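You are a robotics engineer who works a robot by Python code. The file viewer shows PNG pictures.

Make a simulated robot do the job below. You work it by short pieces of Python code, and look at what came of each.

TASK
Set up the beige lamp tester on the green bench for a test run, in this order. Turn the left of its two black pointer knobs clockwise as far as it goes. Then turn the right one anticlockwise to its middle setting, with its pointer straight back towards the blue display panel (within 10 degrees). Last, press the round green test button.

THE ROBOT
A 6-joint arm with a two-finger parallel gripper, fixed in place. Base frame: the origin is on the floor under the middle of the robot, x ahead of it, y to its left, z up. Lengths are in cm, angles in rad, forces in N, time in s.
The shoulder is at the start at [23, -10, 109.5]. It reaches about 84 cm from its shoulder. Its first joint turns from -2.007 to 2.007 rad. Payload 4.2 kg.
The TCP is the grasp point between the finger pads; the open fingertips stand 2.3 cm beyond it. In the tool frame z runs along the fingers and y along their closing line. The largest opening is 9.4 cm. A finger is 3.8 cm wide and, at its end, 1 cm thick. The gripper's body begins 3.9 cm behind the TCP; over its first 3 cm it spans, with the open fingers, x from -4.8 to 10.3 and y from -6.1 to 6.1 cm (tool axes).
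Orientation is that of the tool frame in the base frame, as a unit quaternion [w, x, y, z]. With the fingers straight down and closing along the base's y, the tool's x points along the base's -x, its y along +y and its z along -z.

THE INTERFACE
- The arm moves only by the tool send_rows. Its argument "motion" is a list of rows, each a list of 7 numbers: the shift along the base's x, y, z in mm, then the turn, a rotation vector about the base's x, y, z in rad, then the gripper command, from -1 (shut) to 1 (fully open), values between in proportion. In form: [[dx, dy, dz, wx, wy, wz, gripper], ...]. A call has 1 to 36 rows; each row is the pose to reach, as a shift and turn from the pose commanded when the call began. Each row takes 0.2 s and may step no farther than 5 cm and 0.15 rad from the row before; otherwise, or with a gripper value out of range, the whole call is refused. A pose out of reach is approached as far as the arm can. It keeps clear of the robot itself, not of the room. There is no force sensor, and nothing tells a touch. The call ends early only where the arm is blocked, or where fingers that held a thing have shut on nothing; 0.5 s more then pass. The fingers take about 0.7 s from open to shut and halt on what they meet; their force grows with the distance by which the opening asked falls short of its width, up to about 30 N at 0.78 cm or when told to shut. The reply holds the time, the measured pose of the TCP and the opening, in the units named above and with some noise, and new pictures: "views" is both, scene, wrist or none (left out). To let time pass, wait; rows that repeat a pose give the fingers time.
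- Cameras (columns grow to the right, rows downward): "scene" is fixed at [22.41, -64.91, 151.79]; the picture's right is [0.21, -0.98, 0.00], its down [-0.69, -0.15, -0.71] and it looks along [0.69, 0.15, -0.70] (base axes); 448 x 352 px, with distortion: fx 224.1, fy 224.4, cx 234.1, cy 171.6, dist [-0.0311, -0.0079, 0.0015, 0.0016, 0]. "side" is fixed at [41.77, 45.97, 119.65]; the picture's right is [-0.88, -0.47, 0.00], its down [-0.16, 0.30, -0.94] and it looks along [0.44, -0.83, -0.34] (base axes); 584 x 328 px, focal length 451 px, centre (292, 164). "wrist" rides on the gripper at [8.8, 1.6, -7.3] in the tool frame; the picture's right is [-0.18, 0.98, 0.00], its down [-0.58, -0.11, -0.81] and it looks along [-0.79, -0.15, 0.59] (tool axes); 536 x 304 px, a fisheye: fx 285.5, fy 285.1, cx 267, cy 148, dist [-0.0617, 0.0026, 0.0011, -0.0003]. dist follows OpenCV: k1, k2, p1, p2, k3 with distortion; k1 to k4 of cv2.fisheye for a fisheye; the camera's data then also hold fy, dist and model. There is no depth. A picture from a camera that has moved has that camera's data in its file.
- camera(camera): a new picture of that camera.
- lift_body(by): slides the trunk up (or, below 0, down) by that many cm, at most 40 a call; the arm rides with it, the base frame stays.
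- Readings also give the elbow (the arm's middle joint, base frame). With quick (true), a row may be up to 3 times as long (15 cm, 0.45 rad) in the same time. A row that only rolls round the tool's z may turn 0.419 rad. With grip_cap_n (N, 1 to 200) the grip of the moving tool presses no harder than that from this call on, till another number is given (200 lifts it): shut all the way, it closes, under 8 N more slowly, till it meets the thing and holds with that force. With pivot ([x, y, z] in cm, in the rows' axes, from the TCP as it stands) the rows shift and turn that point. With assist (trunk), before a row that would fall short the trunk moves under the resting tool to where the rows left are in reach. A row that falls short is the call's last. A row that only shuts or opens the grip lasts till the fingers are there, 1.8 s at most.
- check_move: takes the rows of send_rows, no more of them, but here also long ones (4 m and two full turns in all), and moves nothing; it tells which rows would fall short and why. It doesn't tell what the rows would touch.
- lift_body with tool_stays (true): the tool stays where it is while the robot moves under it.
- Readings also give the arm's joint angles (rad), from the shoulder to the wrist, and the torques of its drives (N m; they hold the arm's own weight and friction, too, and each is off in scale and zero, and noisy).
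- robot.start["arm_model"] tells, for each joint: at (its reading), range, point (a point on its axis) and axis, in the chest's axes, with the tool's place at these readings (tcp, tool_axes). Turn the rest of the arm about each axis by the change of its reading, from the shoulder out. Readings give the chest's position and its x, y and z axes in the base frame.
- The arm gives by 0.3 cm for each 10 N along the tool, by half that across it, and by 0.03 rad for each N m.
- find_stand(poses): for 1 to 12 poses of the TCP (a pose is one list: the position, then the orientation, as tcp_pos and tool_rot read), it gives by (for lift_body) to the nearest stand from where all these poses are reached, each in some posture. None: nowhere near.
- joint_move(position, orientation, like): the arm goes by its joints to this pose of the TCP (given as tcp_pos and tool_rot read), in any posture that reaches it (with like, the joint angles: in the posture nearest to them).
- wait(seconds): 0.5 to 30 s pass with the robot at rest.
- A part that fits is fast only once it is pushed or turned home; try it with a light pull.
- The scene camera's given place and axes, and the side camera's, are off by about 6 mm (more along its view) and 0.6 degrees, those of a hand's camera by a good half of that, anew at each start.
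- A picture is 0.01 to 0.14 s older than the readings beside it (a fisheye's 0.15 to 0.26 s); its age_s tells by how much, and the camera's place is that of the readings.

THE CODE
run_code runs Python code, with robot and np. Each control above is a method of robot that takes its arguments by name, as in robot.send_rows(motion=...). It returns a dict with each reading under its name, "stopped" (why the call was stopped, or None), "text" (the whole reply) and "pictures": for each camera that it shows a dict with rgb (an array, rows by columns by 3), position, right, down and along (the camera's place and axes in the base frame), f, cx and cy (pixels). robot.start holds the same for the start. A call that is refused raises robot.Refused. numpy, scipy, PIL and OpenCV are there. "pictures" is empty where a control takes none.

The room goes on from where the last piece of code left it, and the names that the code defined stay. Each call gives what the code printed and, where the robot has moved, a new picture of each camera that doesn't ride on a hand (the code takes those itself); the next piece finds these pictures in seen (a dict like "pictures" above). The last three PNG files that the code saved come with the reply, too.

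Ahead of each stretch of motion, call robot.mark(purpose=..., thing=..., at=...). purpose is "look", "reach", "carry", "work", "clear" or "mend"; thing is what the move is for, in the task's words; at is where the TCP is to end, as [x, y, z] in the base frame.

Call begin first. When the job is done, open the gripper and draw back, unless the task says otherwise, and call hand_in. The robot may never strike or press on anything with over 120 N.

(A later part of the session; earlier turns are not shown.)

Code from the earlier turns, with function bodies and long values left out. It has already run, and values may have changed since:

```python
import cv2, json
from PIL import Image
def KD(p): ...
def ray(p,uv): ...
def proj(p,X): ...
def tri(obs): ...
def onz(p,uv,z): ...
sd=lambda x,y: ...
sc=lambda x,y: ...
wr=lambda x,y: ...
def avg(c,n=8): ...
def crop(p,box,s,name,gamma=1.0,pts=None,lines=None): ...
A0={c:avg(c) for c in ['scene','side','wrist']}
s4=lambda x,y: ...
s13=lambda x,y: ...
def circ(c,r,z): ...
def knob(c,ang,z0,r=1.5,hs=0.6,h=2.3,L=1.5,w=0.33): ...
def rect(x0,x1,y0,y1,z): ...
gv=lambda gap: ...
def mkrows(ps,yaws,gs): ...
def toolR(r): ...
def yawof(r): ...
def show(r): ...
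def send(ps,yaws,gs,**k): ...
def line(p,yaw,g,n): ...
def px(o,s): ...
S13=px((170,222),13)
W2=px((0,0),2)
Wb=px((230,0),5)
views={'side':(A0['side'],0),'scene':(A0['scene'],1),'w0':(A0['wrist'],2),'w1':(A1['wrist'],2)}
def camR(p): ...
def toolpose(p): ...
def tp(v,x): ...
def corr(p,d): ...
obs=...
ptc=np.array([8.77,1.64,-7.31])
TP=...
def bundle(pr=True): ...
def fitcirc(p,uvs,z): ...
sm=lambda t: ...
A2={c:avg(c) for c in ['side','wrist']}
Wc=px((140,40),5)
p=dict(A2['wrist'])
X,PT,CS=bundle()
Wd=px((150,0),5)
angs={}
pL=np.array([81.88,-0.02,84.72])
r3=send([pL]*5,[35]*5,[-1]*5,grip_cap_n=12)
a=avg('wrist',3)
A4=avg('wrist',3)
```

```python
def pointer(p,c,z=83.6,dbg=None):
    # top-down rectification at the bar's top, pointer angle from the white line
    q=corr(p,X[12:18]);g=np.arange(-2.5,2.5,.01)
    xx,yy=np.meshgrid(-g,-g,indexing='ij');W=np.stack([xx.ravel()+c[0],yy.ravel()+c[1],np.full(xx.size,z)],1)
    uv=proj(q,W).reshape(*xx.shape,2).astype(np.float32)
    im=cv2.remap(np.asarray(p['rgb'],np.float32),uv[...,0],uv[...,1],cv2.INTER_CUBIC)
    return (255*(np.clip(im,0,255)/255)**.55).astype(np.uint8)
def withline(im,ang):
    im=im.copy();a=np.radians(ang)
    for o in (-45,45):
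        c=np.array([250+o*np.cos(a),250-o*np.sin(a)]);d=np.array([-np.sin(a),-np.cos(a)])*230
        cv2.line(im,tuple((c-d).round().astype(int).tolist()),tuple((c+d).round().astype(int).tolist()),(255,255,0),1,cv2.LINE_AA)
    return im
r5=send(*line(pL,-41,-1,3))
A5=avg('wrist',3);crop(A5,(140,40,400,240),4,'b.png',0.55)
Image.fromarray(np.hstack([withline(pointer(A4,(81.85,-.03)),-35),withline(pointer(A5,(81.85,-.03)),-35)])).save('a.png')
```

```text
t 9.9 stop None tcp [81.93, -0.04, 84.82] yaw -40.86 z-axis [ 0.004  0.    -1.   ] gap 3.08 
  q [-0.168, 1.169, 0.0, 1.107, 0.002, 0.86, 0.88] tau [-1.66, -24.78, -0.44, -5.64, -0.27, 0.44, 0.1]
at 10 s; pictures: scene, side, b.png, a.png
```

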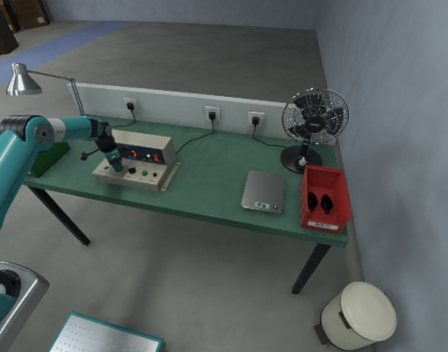

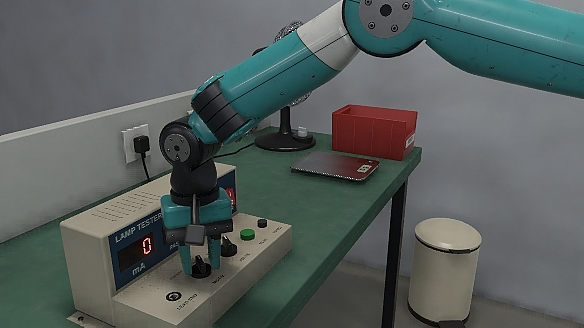

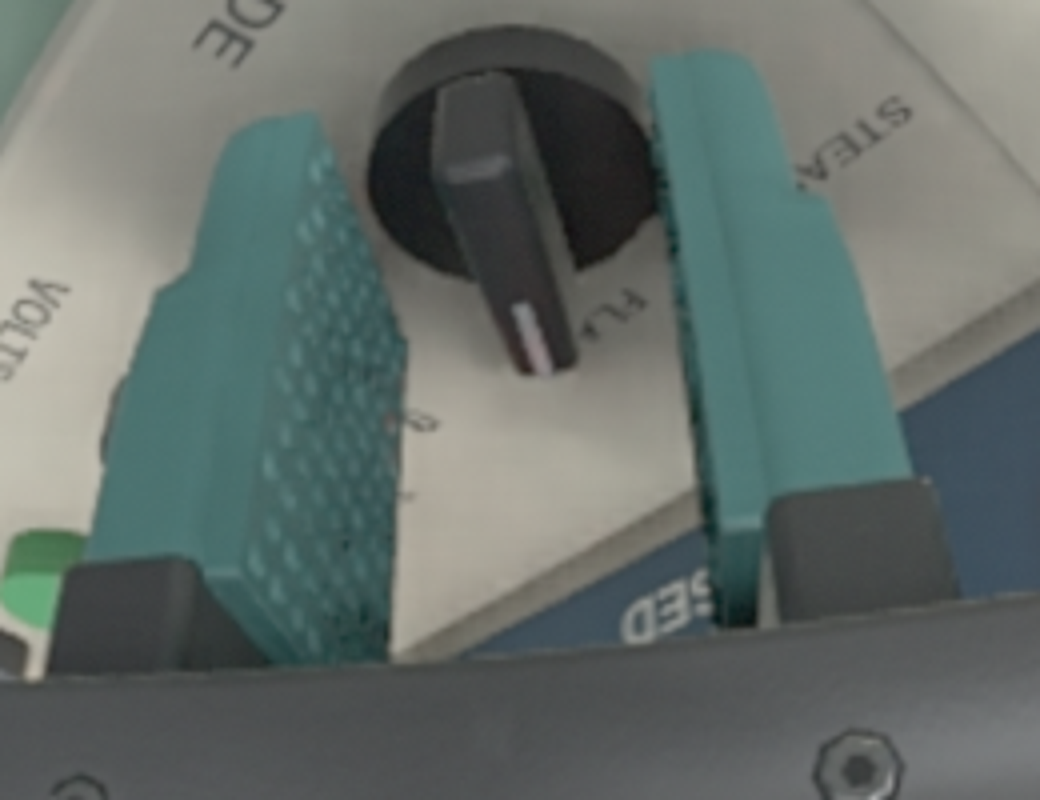

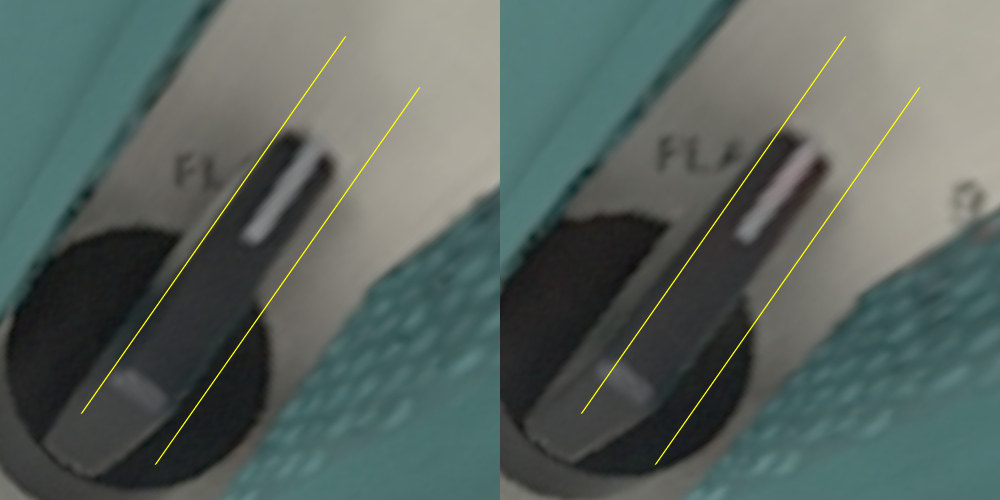

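```python
go=gv(4.5)
robot.mark(purpose='clear',thing='left black pointer knob',at=[81.88,-0.02,87.0])
r6=send([pL,pL+[0,0,.5],pL+[0,0,1.5],pL+[0,0,2.3]],[-41,-41,-40.5,-40],[go]*4)
pR=np.array([81.86,-7.02,84.72])
robot.mark(purpose='reach',thing='right black pointer knob',at=pR.tolist())
ps=[[81.88,-0.6,87.6],[81.87,-2.2,88.0],[81.87,-4.4,88.0],[81.86,-6.2,87.7],[81.86,-6.95,87.0],[81.86,-7.02,86.0],[81.86,-7.02,85.1],pR]
r7=send(ps,[-39.5,-38.5,-37,-36,-35,-35,-35,-35],[go]*8)
A7=avg('wrist',3)
crop(corr(A7,X[12:18]),(100,0,536,240),3,'a.png',0.6)
crop(avg('side',2),(140,190,280,300),7,'b.png',0.7)
Image.fromarray(withline(pointer(A7,pR),-35)).save('c.png')
```

```text
t 11.3 stop None tcp [81.89, 0.0, 86.8] yaw -40.13 z-axis [-0.003 -0.001 -1.   ] gap 4.5 
  q [-0.169, 1.131, 0.0, 1.112, 0.002, 0.901, 0.867] tau [-0.63, -27.15, -0.81, -7.46, -0.01, 0.04, -0.01]
t 13.3 stop None tcp [81.83, -6.99, 84.83] yaw -35.17 z-axis [ 0.  0. -1.] gap 4.5 
  q [-0.051, 1.152, 0.0, 1.15, 0.0, 0.841, 0.665] tau [-0.53, -26.95, -0.82, -7.08, -0.06, -0.11, -0.01]
at 13 s; pictures: scene, side, a.png, b.png, c.png
```

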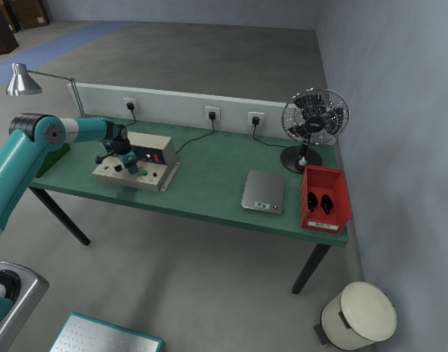

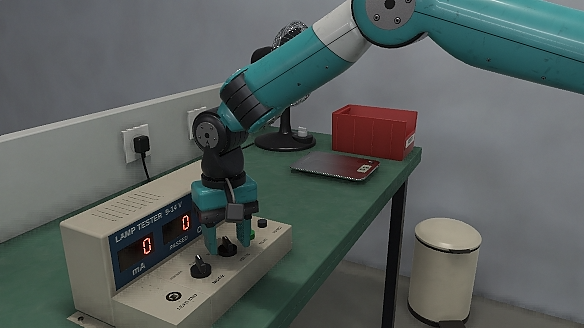

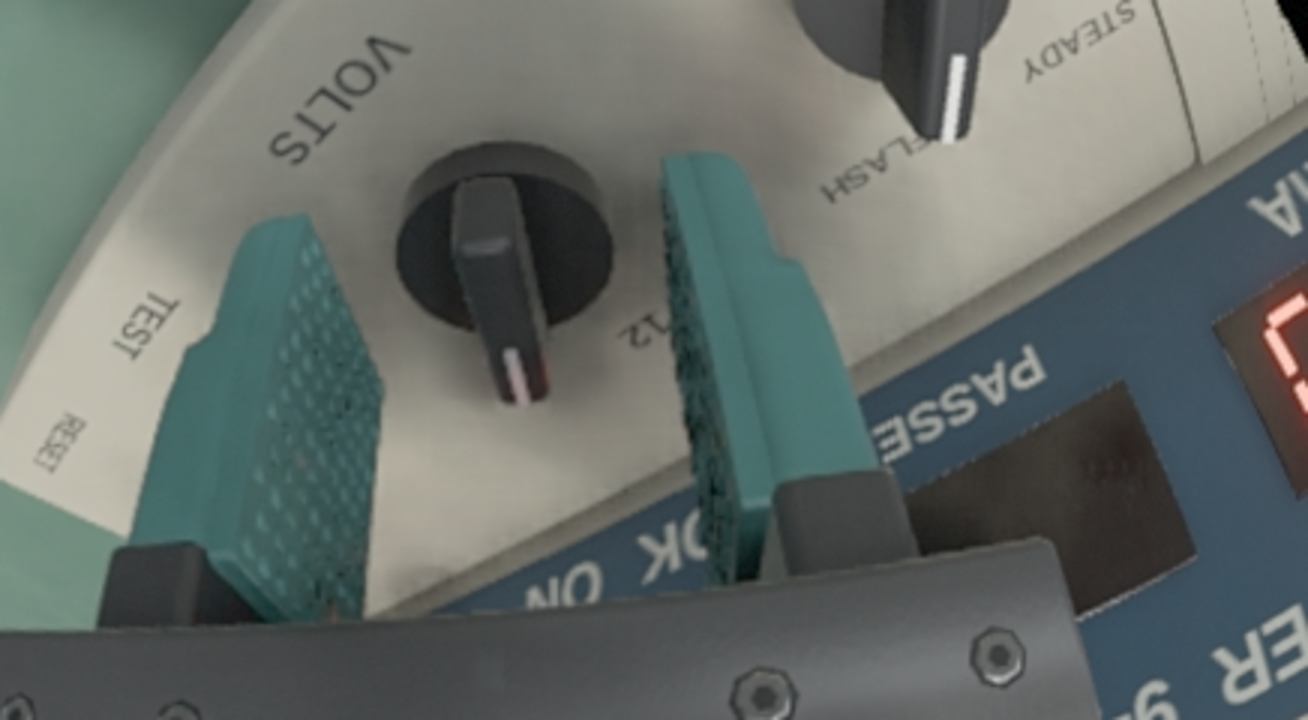

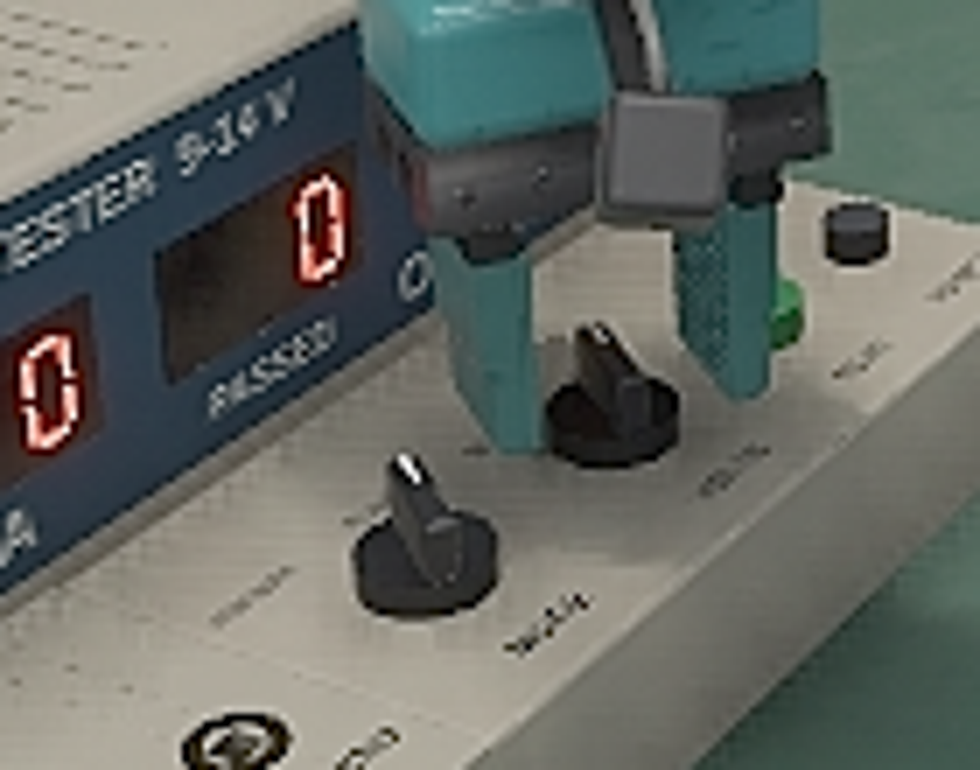

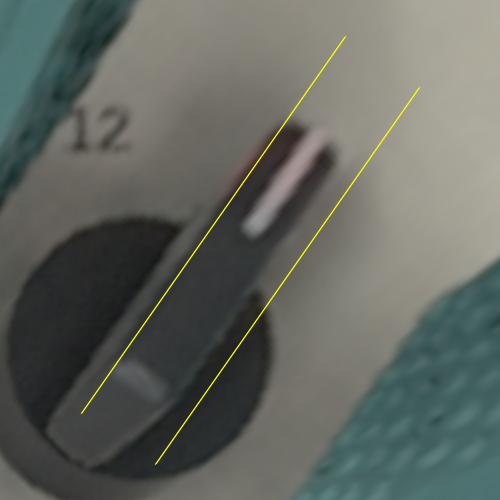

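```python
r8=send([pR],[-35],[-1],grip_cap_n=12)
assert r8['finger_gap']<3.3
robot.mark(purpose='work',thing='right black pointer knob',at=pR.tolist())
r9=send(*line(pR,0,-1,7))
A9=avg('wrist',3)
crop(A9,(0,0,536,240),2,'a.png',0.6)
crop(avg('side',2),(140,190,280,300),7,'b.png',0.7)
Image.fromarray(withline(pointer(A9,pR),0)).save('c.png')
```

```text
t 14.5 stop None tcp [81.83, -7.01, 84.8] yaw -35.17 z-axis [ 0.  0. -1.] gap 3.14 
  q [-0.051, 1.152, 0.0, 1.15, -0.002, 0.841, 0.665] tau [-0.13, -26.86, -0.8, -7.18, -0.09, -0.09, -0.04]
t 16.2 stop None tcp [81.83, -6.96, 84.81] yaw 0.11 z-axis [ 0.006  0.    -1.   ] gap 3.14 
  q [-0.051, 1.148, 0.0, 1.159, 0.0, 0.829, 0.049] tau [0.12, -26.87, -0.66, -5.75, 0.12, 0.38, -0.09]
at 16 s; pictures: scene, side, a.png, b.png, c.png
```

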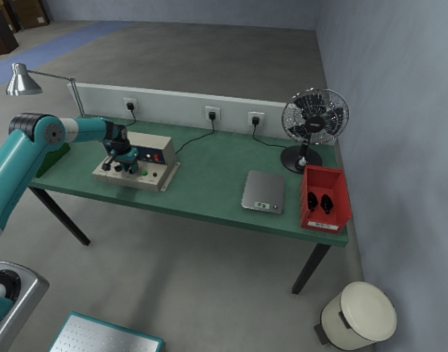

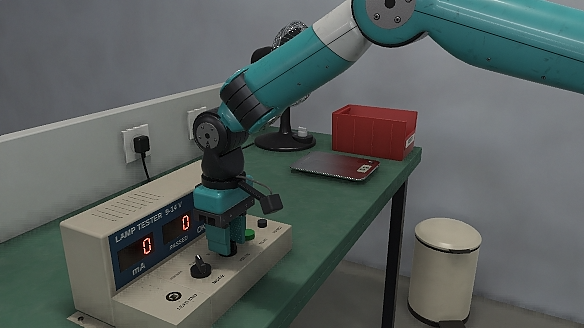

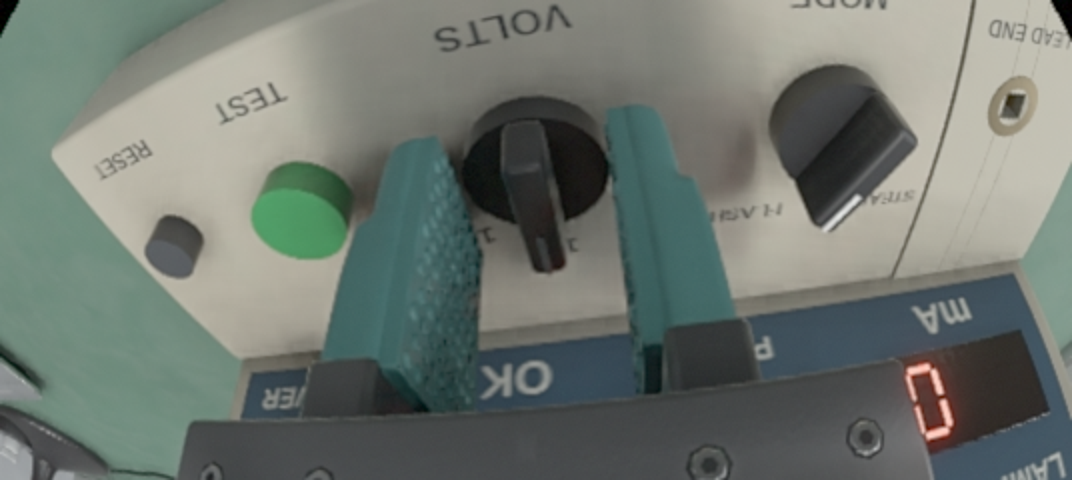

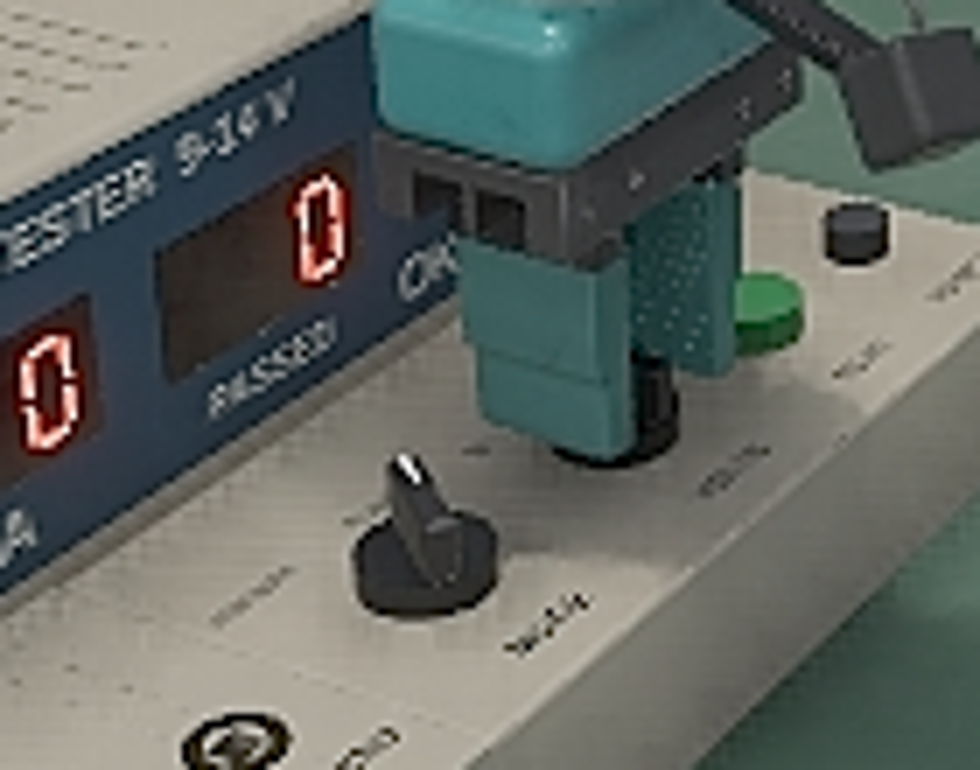

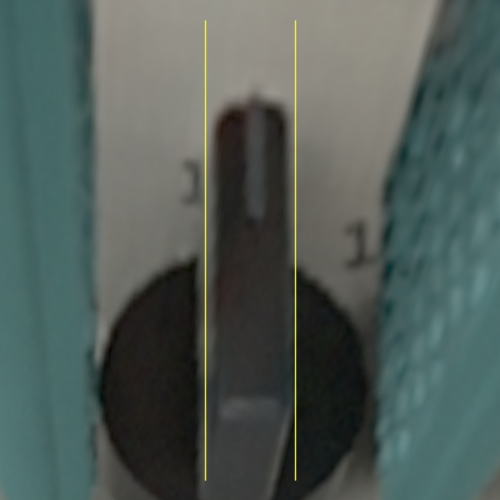

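```python
w9=corr(A9,X[12:18]);print('green',onz(w9,W2(299,226),82.1),tri([(w9,W2(299,226)),(CS['side'],S13(1007,135))]))
robot.mark(purpose='clear',thing='right black pointer knob',at=[81.86,-7.02,87.0])
r10=send([pR,pR+[0,0,.5],pR+[0,0,1.5],pR+[0,0,2.3]],[0]*4,[go]*4)
pG=np.array([81.85,-13.02,85.4])
robot.mark(purpose='reach',thing='round green test button',at=pG.tolist())
ps=[[81.86,-7.6,87.6],[81.86,-9.0,87.9],[81.85,-10.8,87.9],[81.85,-12.3,87.6],[81.85,-12.95,86.9],[81.85,-13.02,86.0],pG]
r11=send(ps,[0]*7,[go,gv(3.4),gv(2.0),-1,-1,-1,-1])
A11=avg('wrist',3)
crop(A11,(0,0,536,240),2,'a.png',0.6)
S11=avg('side',3);crop(S11,(140,190,280,300),7,'b.png',0.7)
Image.fromarray(withline(pointer(A11,pR),0)).save('c.png')
```

```text
green [ 82.12552883 -13.21920232  82.1       ] (array([ 82.04806555, -13.22358315,  82.06012449]), [array([-0.5, -1.6]), array([-0.4, -0.3])])
t 17.6 stop None tcp [81.82, -7.13, 86.98] yaw 0.11 z-axis [-0.004 -0.    -1.   ] gap 4.55 
  q [-0.051, 1.107, 0.0, 1.168, 0.002, 0.871, 0.047] tau [-0.4, -27.31, -0.88, -7.74, -0.04, 0.07, -0.06]
t 19.5 stop None tcp [81.76, -13.01, 85.48] yaw 0.23 z-axis [ 0.004  0.004 -1.   ] gap 1.4 
  q [0.054, 1.133, 0.0, 1.166, -0.005, 0.84, -0.052] tau [0.15, -25.3, -0.6, -7.45, 0.47, -0.12, -0.05]
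at 20 s; pictures: scene, side, a.png, b.png, c.png
```

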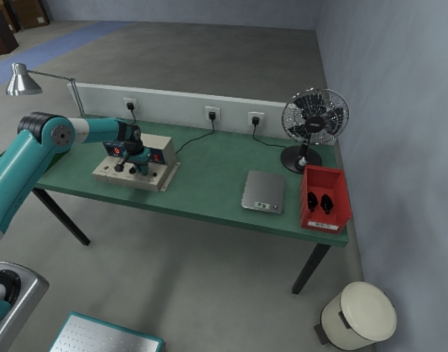

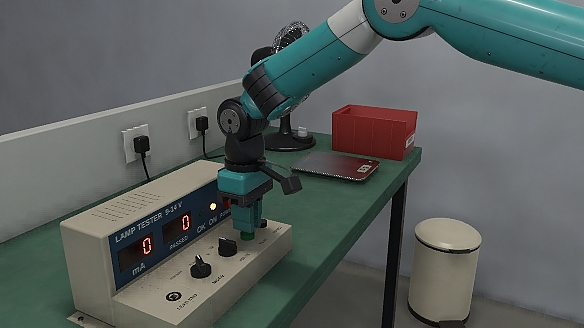

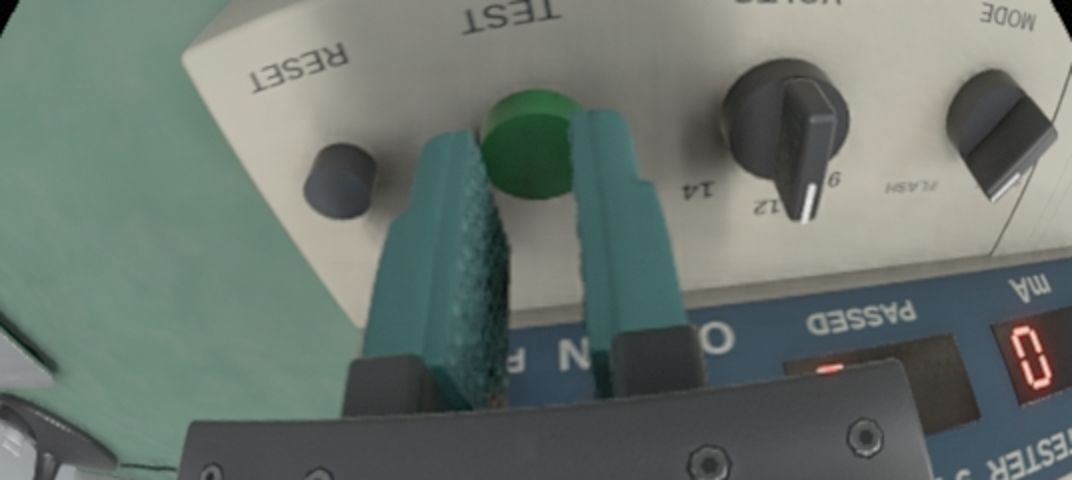

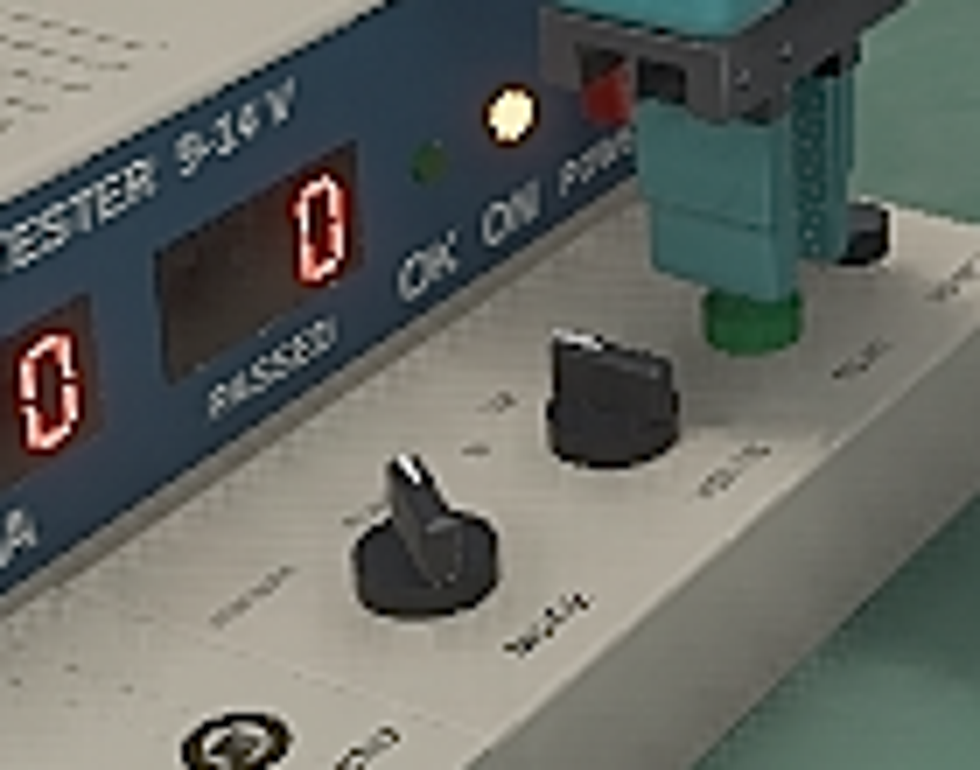

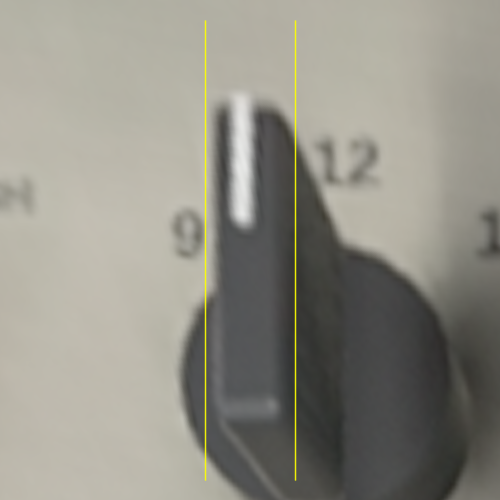

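```python
pP=np.array([81.88,-13.05,83.7])
robot.mark(purpose='work',thing='round green test button',at=pP.tolist())
r12=send(*line(pP,0,-1,7),grip_cap_n=200)
A12=avg('wrist',2)
crop(A12,(0,0,536,240),2,'a.png',0.6)
S12=avg('side',2);crop(S12,(140,190,280,300),7,'b.png',0.7)
```

```text
t 21.3 stop None tcp [81.75, -13.04, 85.4] yaw 0.23 z-axis [ 0.006  0.004 -1.   ] gap 0.03 
  q [0.054, 1.141, 0.0, 1.155, -0.005, 0.841, -0.052] tau [-0.37, -6.92, -0.7, -2.09, -0.07, -1.76, -0.04]
at 21 s; pictures: scene, side, a.png, b.png
```

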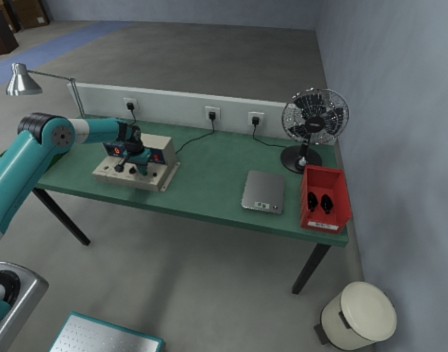

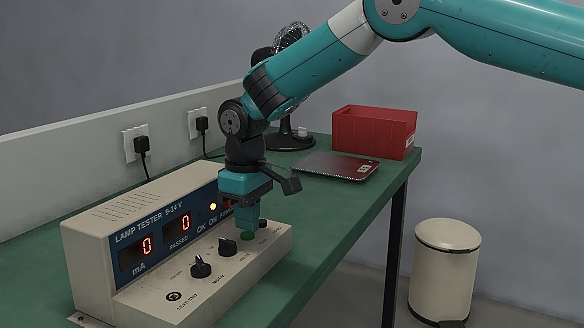

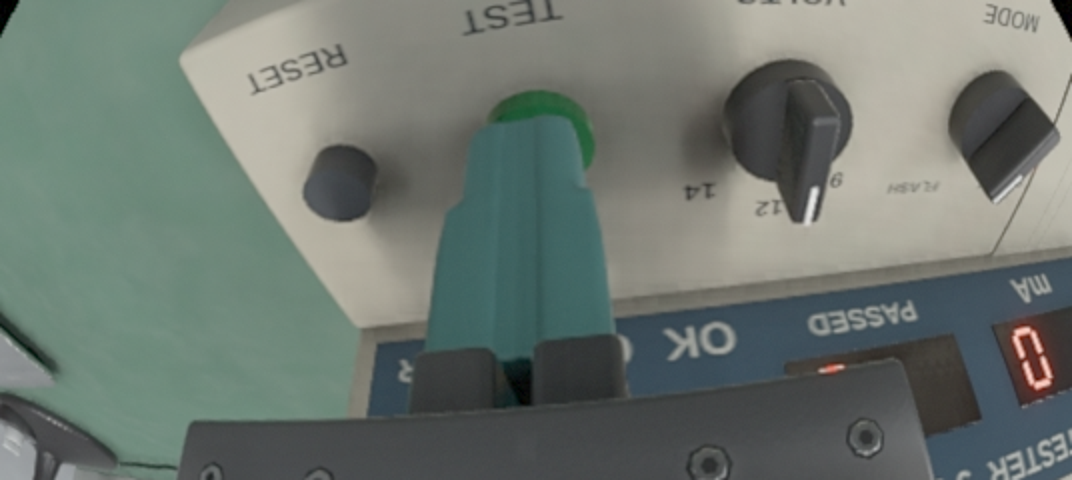

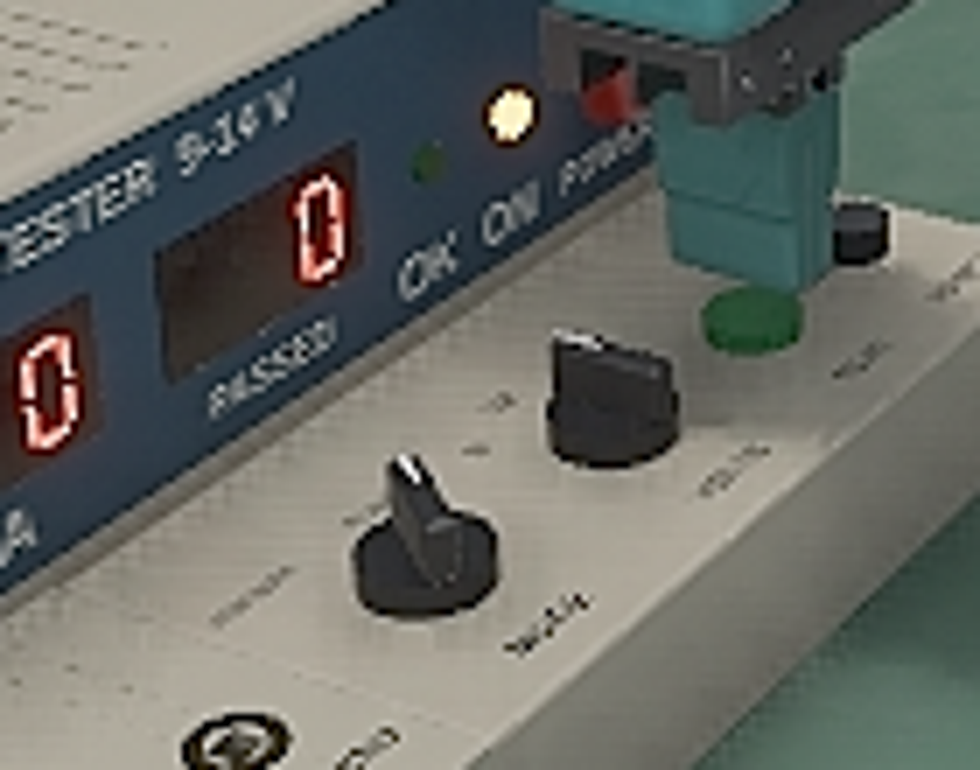

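```python
def tile(p,box,s,g=.6):
    im=Image.fromarray((255*(np.clip(p['rgb'],0,255)/255)**g).astype(np.uint8)).crop(box);return np.array(im.resize((im.width*s,im.height*s),Image.BICUBIC))
box=(234,214,272,246)
Image.fromarray(np.hstack([tile(p,box,12) for p in [A0['side'],S11,S12]])).save('a.png')
for p in [A0['side'],S11,S12]:
    c=p['rgb'][224:244,245:250].mean(1);print(np.round((c[:,1]-c[:,2])/(c[:,1]+1),2))
Image.fromarray(np.hstack([tile(p,(225,30,315,110),7) for p in [A11,A12]])).save('b.png')
```

```text
[0.12 0.12 0.12 0.13 0.18 0.49 0.48 0.49 0.48 0.47 0.45 0.41 0.64 0.51
 0.48 0.56 0.28 0.11 0.12 0.12]
[0.02 0.02 0.02 0.03 0.03 0.03 0.03 0.06 0.17 0.41 0.47 0.51 0.49 0.5
 0.51 0.52 0.35 0.15 0.11 0.1 ]
[0.02 0.03 0.02 0.03 0.03 0.06 0.13 0.35 0.41 0.42 0.43 0.43 0.42 0.43
 0.55 0.55 0.31 0.13 0.1  0.1 ]
at 21 s; pictures: a.png, b.png
```

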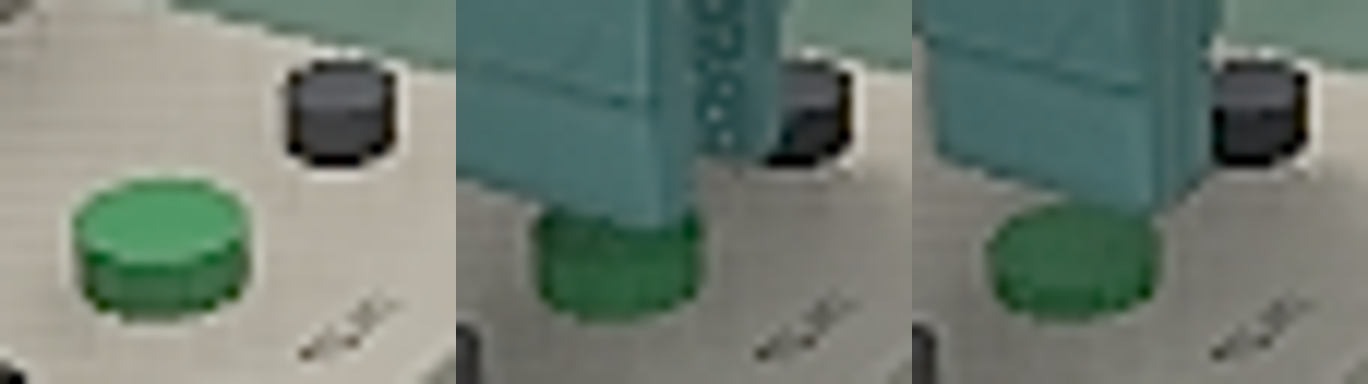

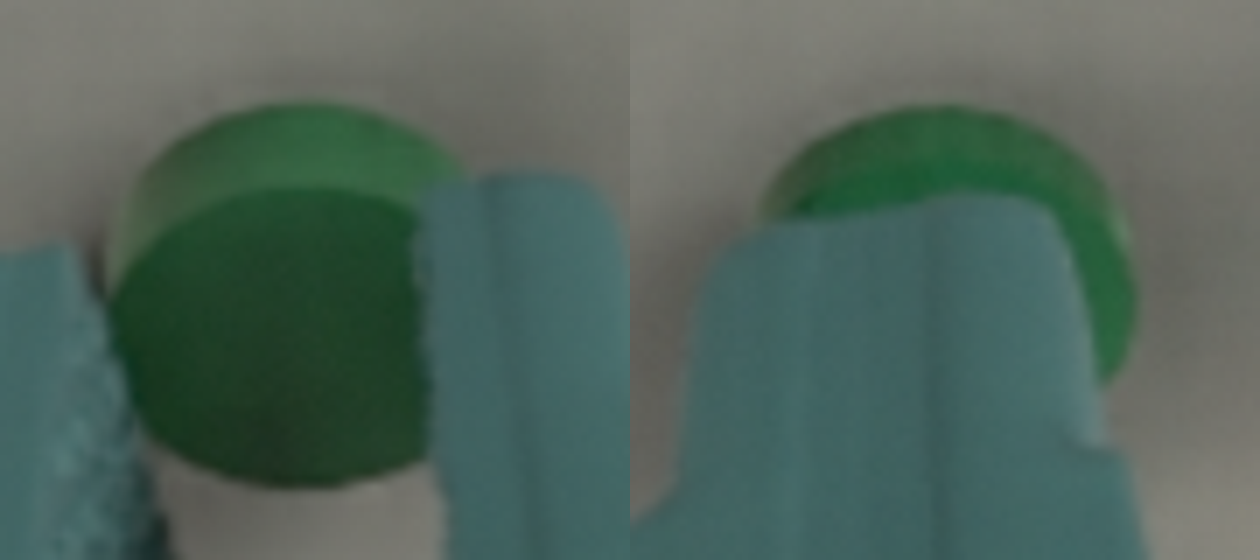

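```python
end=[71.0,-13.05,97.0]
robot.mark(purpose='clear',thing='round green test button',at=end)
ps=[[81.88,-13.05,84.7],[81.85,-13.05,86.4],[81.5,-13.05,88.5],[80.3,-13.05,90.8],[78.2,-13.05,93.0],[75.5,-13.05,94.9],[73.0,-13.05,96.2],[71.5,-13.05,96.8],end]
r13=send(ps,[0]*9,[-1,-1,-1,-.6,0,.5,1,1,1])
S13a=avg('side',4);crop(S13a,(100,170,300,320),6,'a.png',0.7)
A13=avg('wrist',4);crop(A13,(0,0,536,304),2,'b.png',0.7)
cs=corr(S13a,X[:6])
crop(cs,(170,222,260,290),12,'c.png',0.6,lines=[knob((81.83,-.05),-35,81.15,h=2.45,L=1.58,w=.38)[2],knob((81.83,-7.02),0,81.15,h=2.45,L=1.58,w=.38)[2]])
```

```text
t 23.5 stop None tcp [70.96, -13.11, 96.91] yaw 0.23 z-axis [-0.     0.002 -1.   ] gap 9.41 
  q [0.063, 0.658, 0.0, 1.737, -0.002, 0.749, -0.065] tau [-0.57, -20.66, -0.6, -7.16, 0.0, 0.06, -0.01]
at 24 s; pictures: scene, side, a.png, b.png, c.png
```

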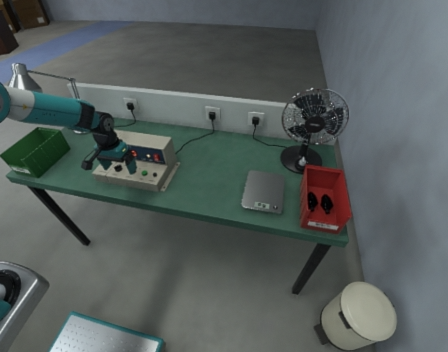

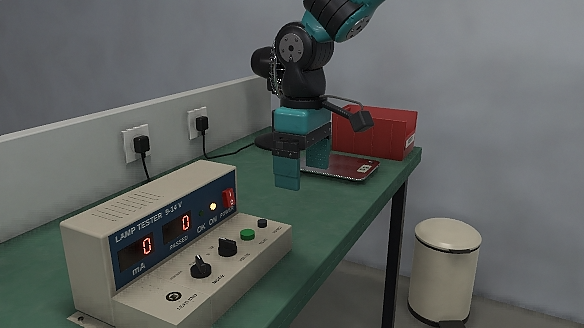

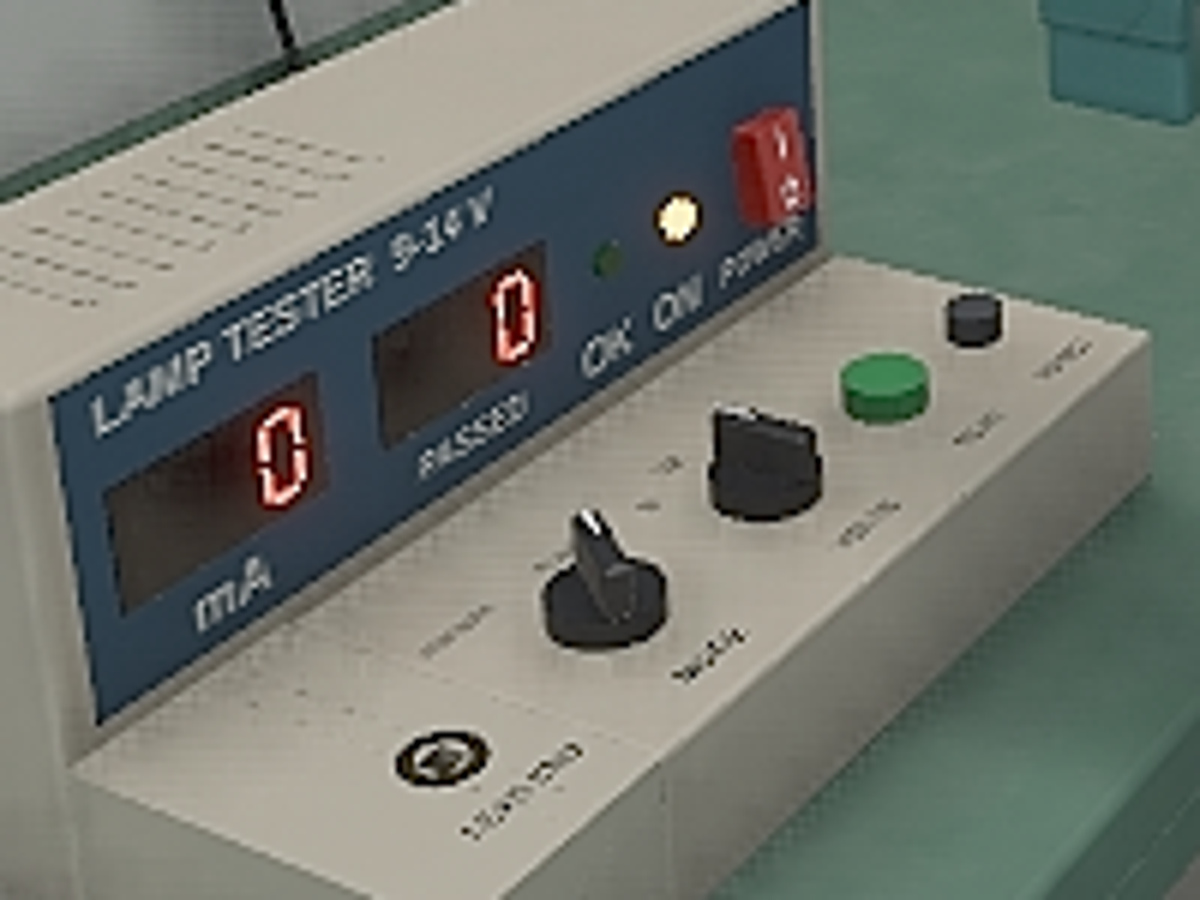

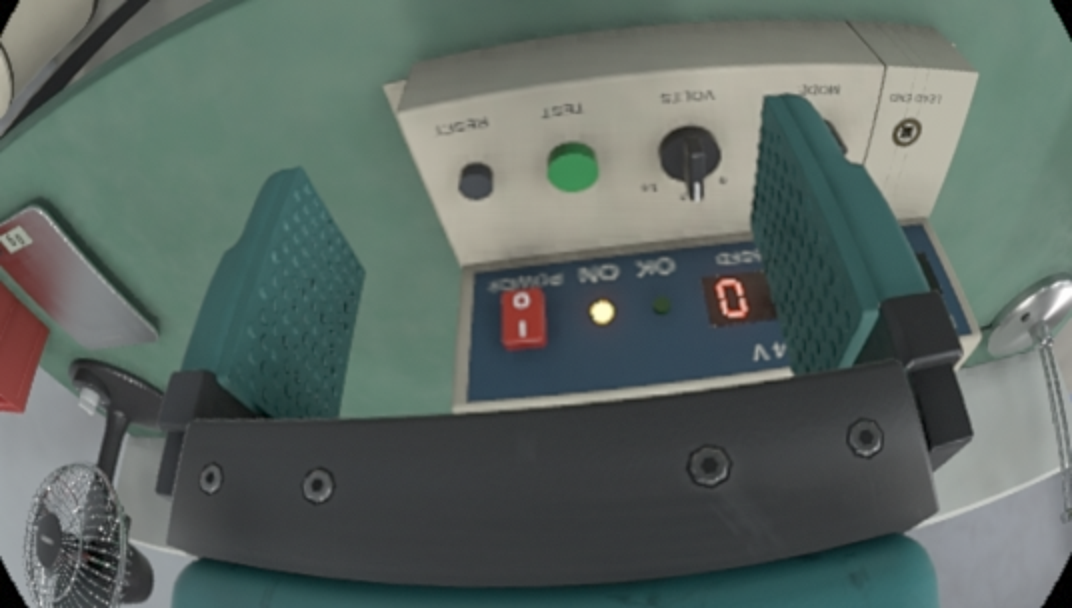

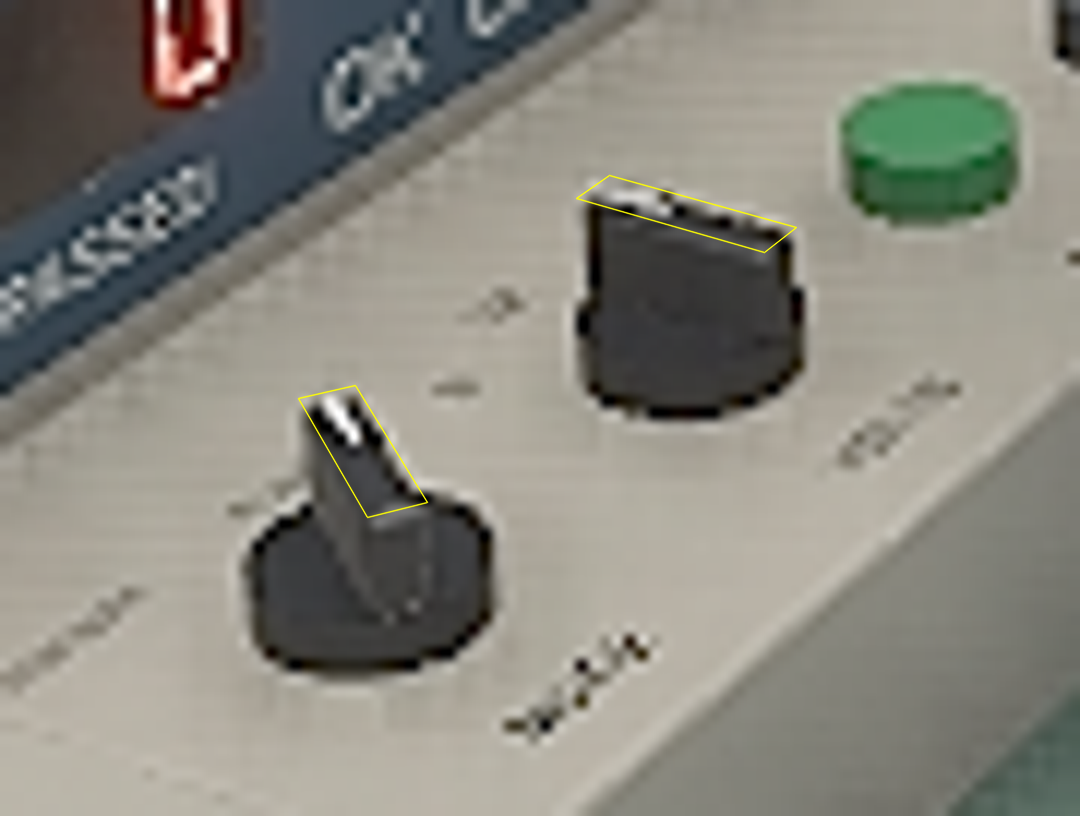

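Request:
hand_in()

```text
Handed in.
```

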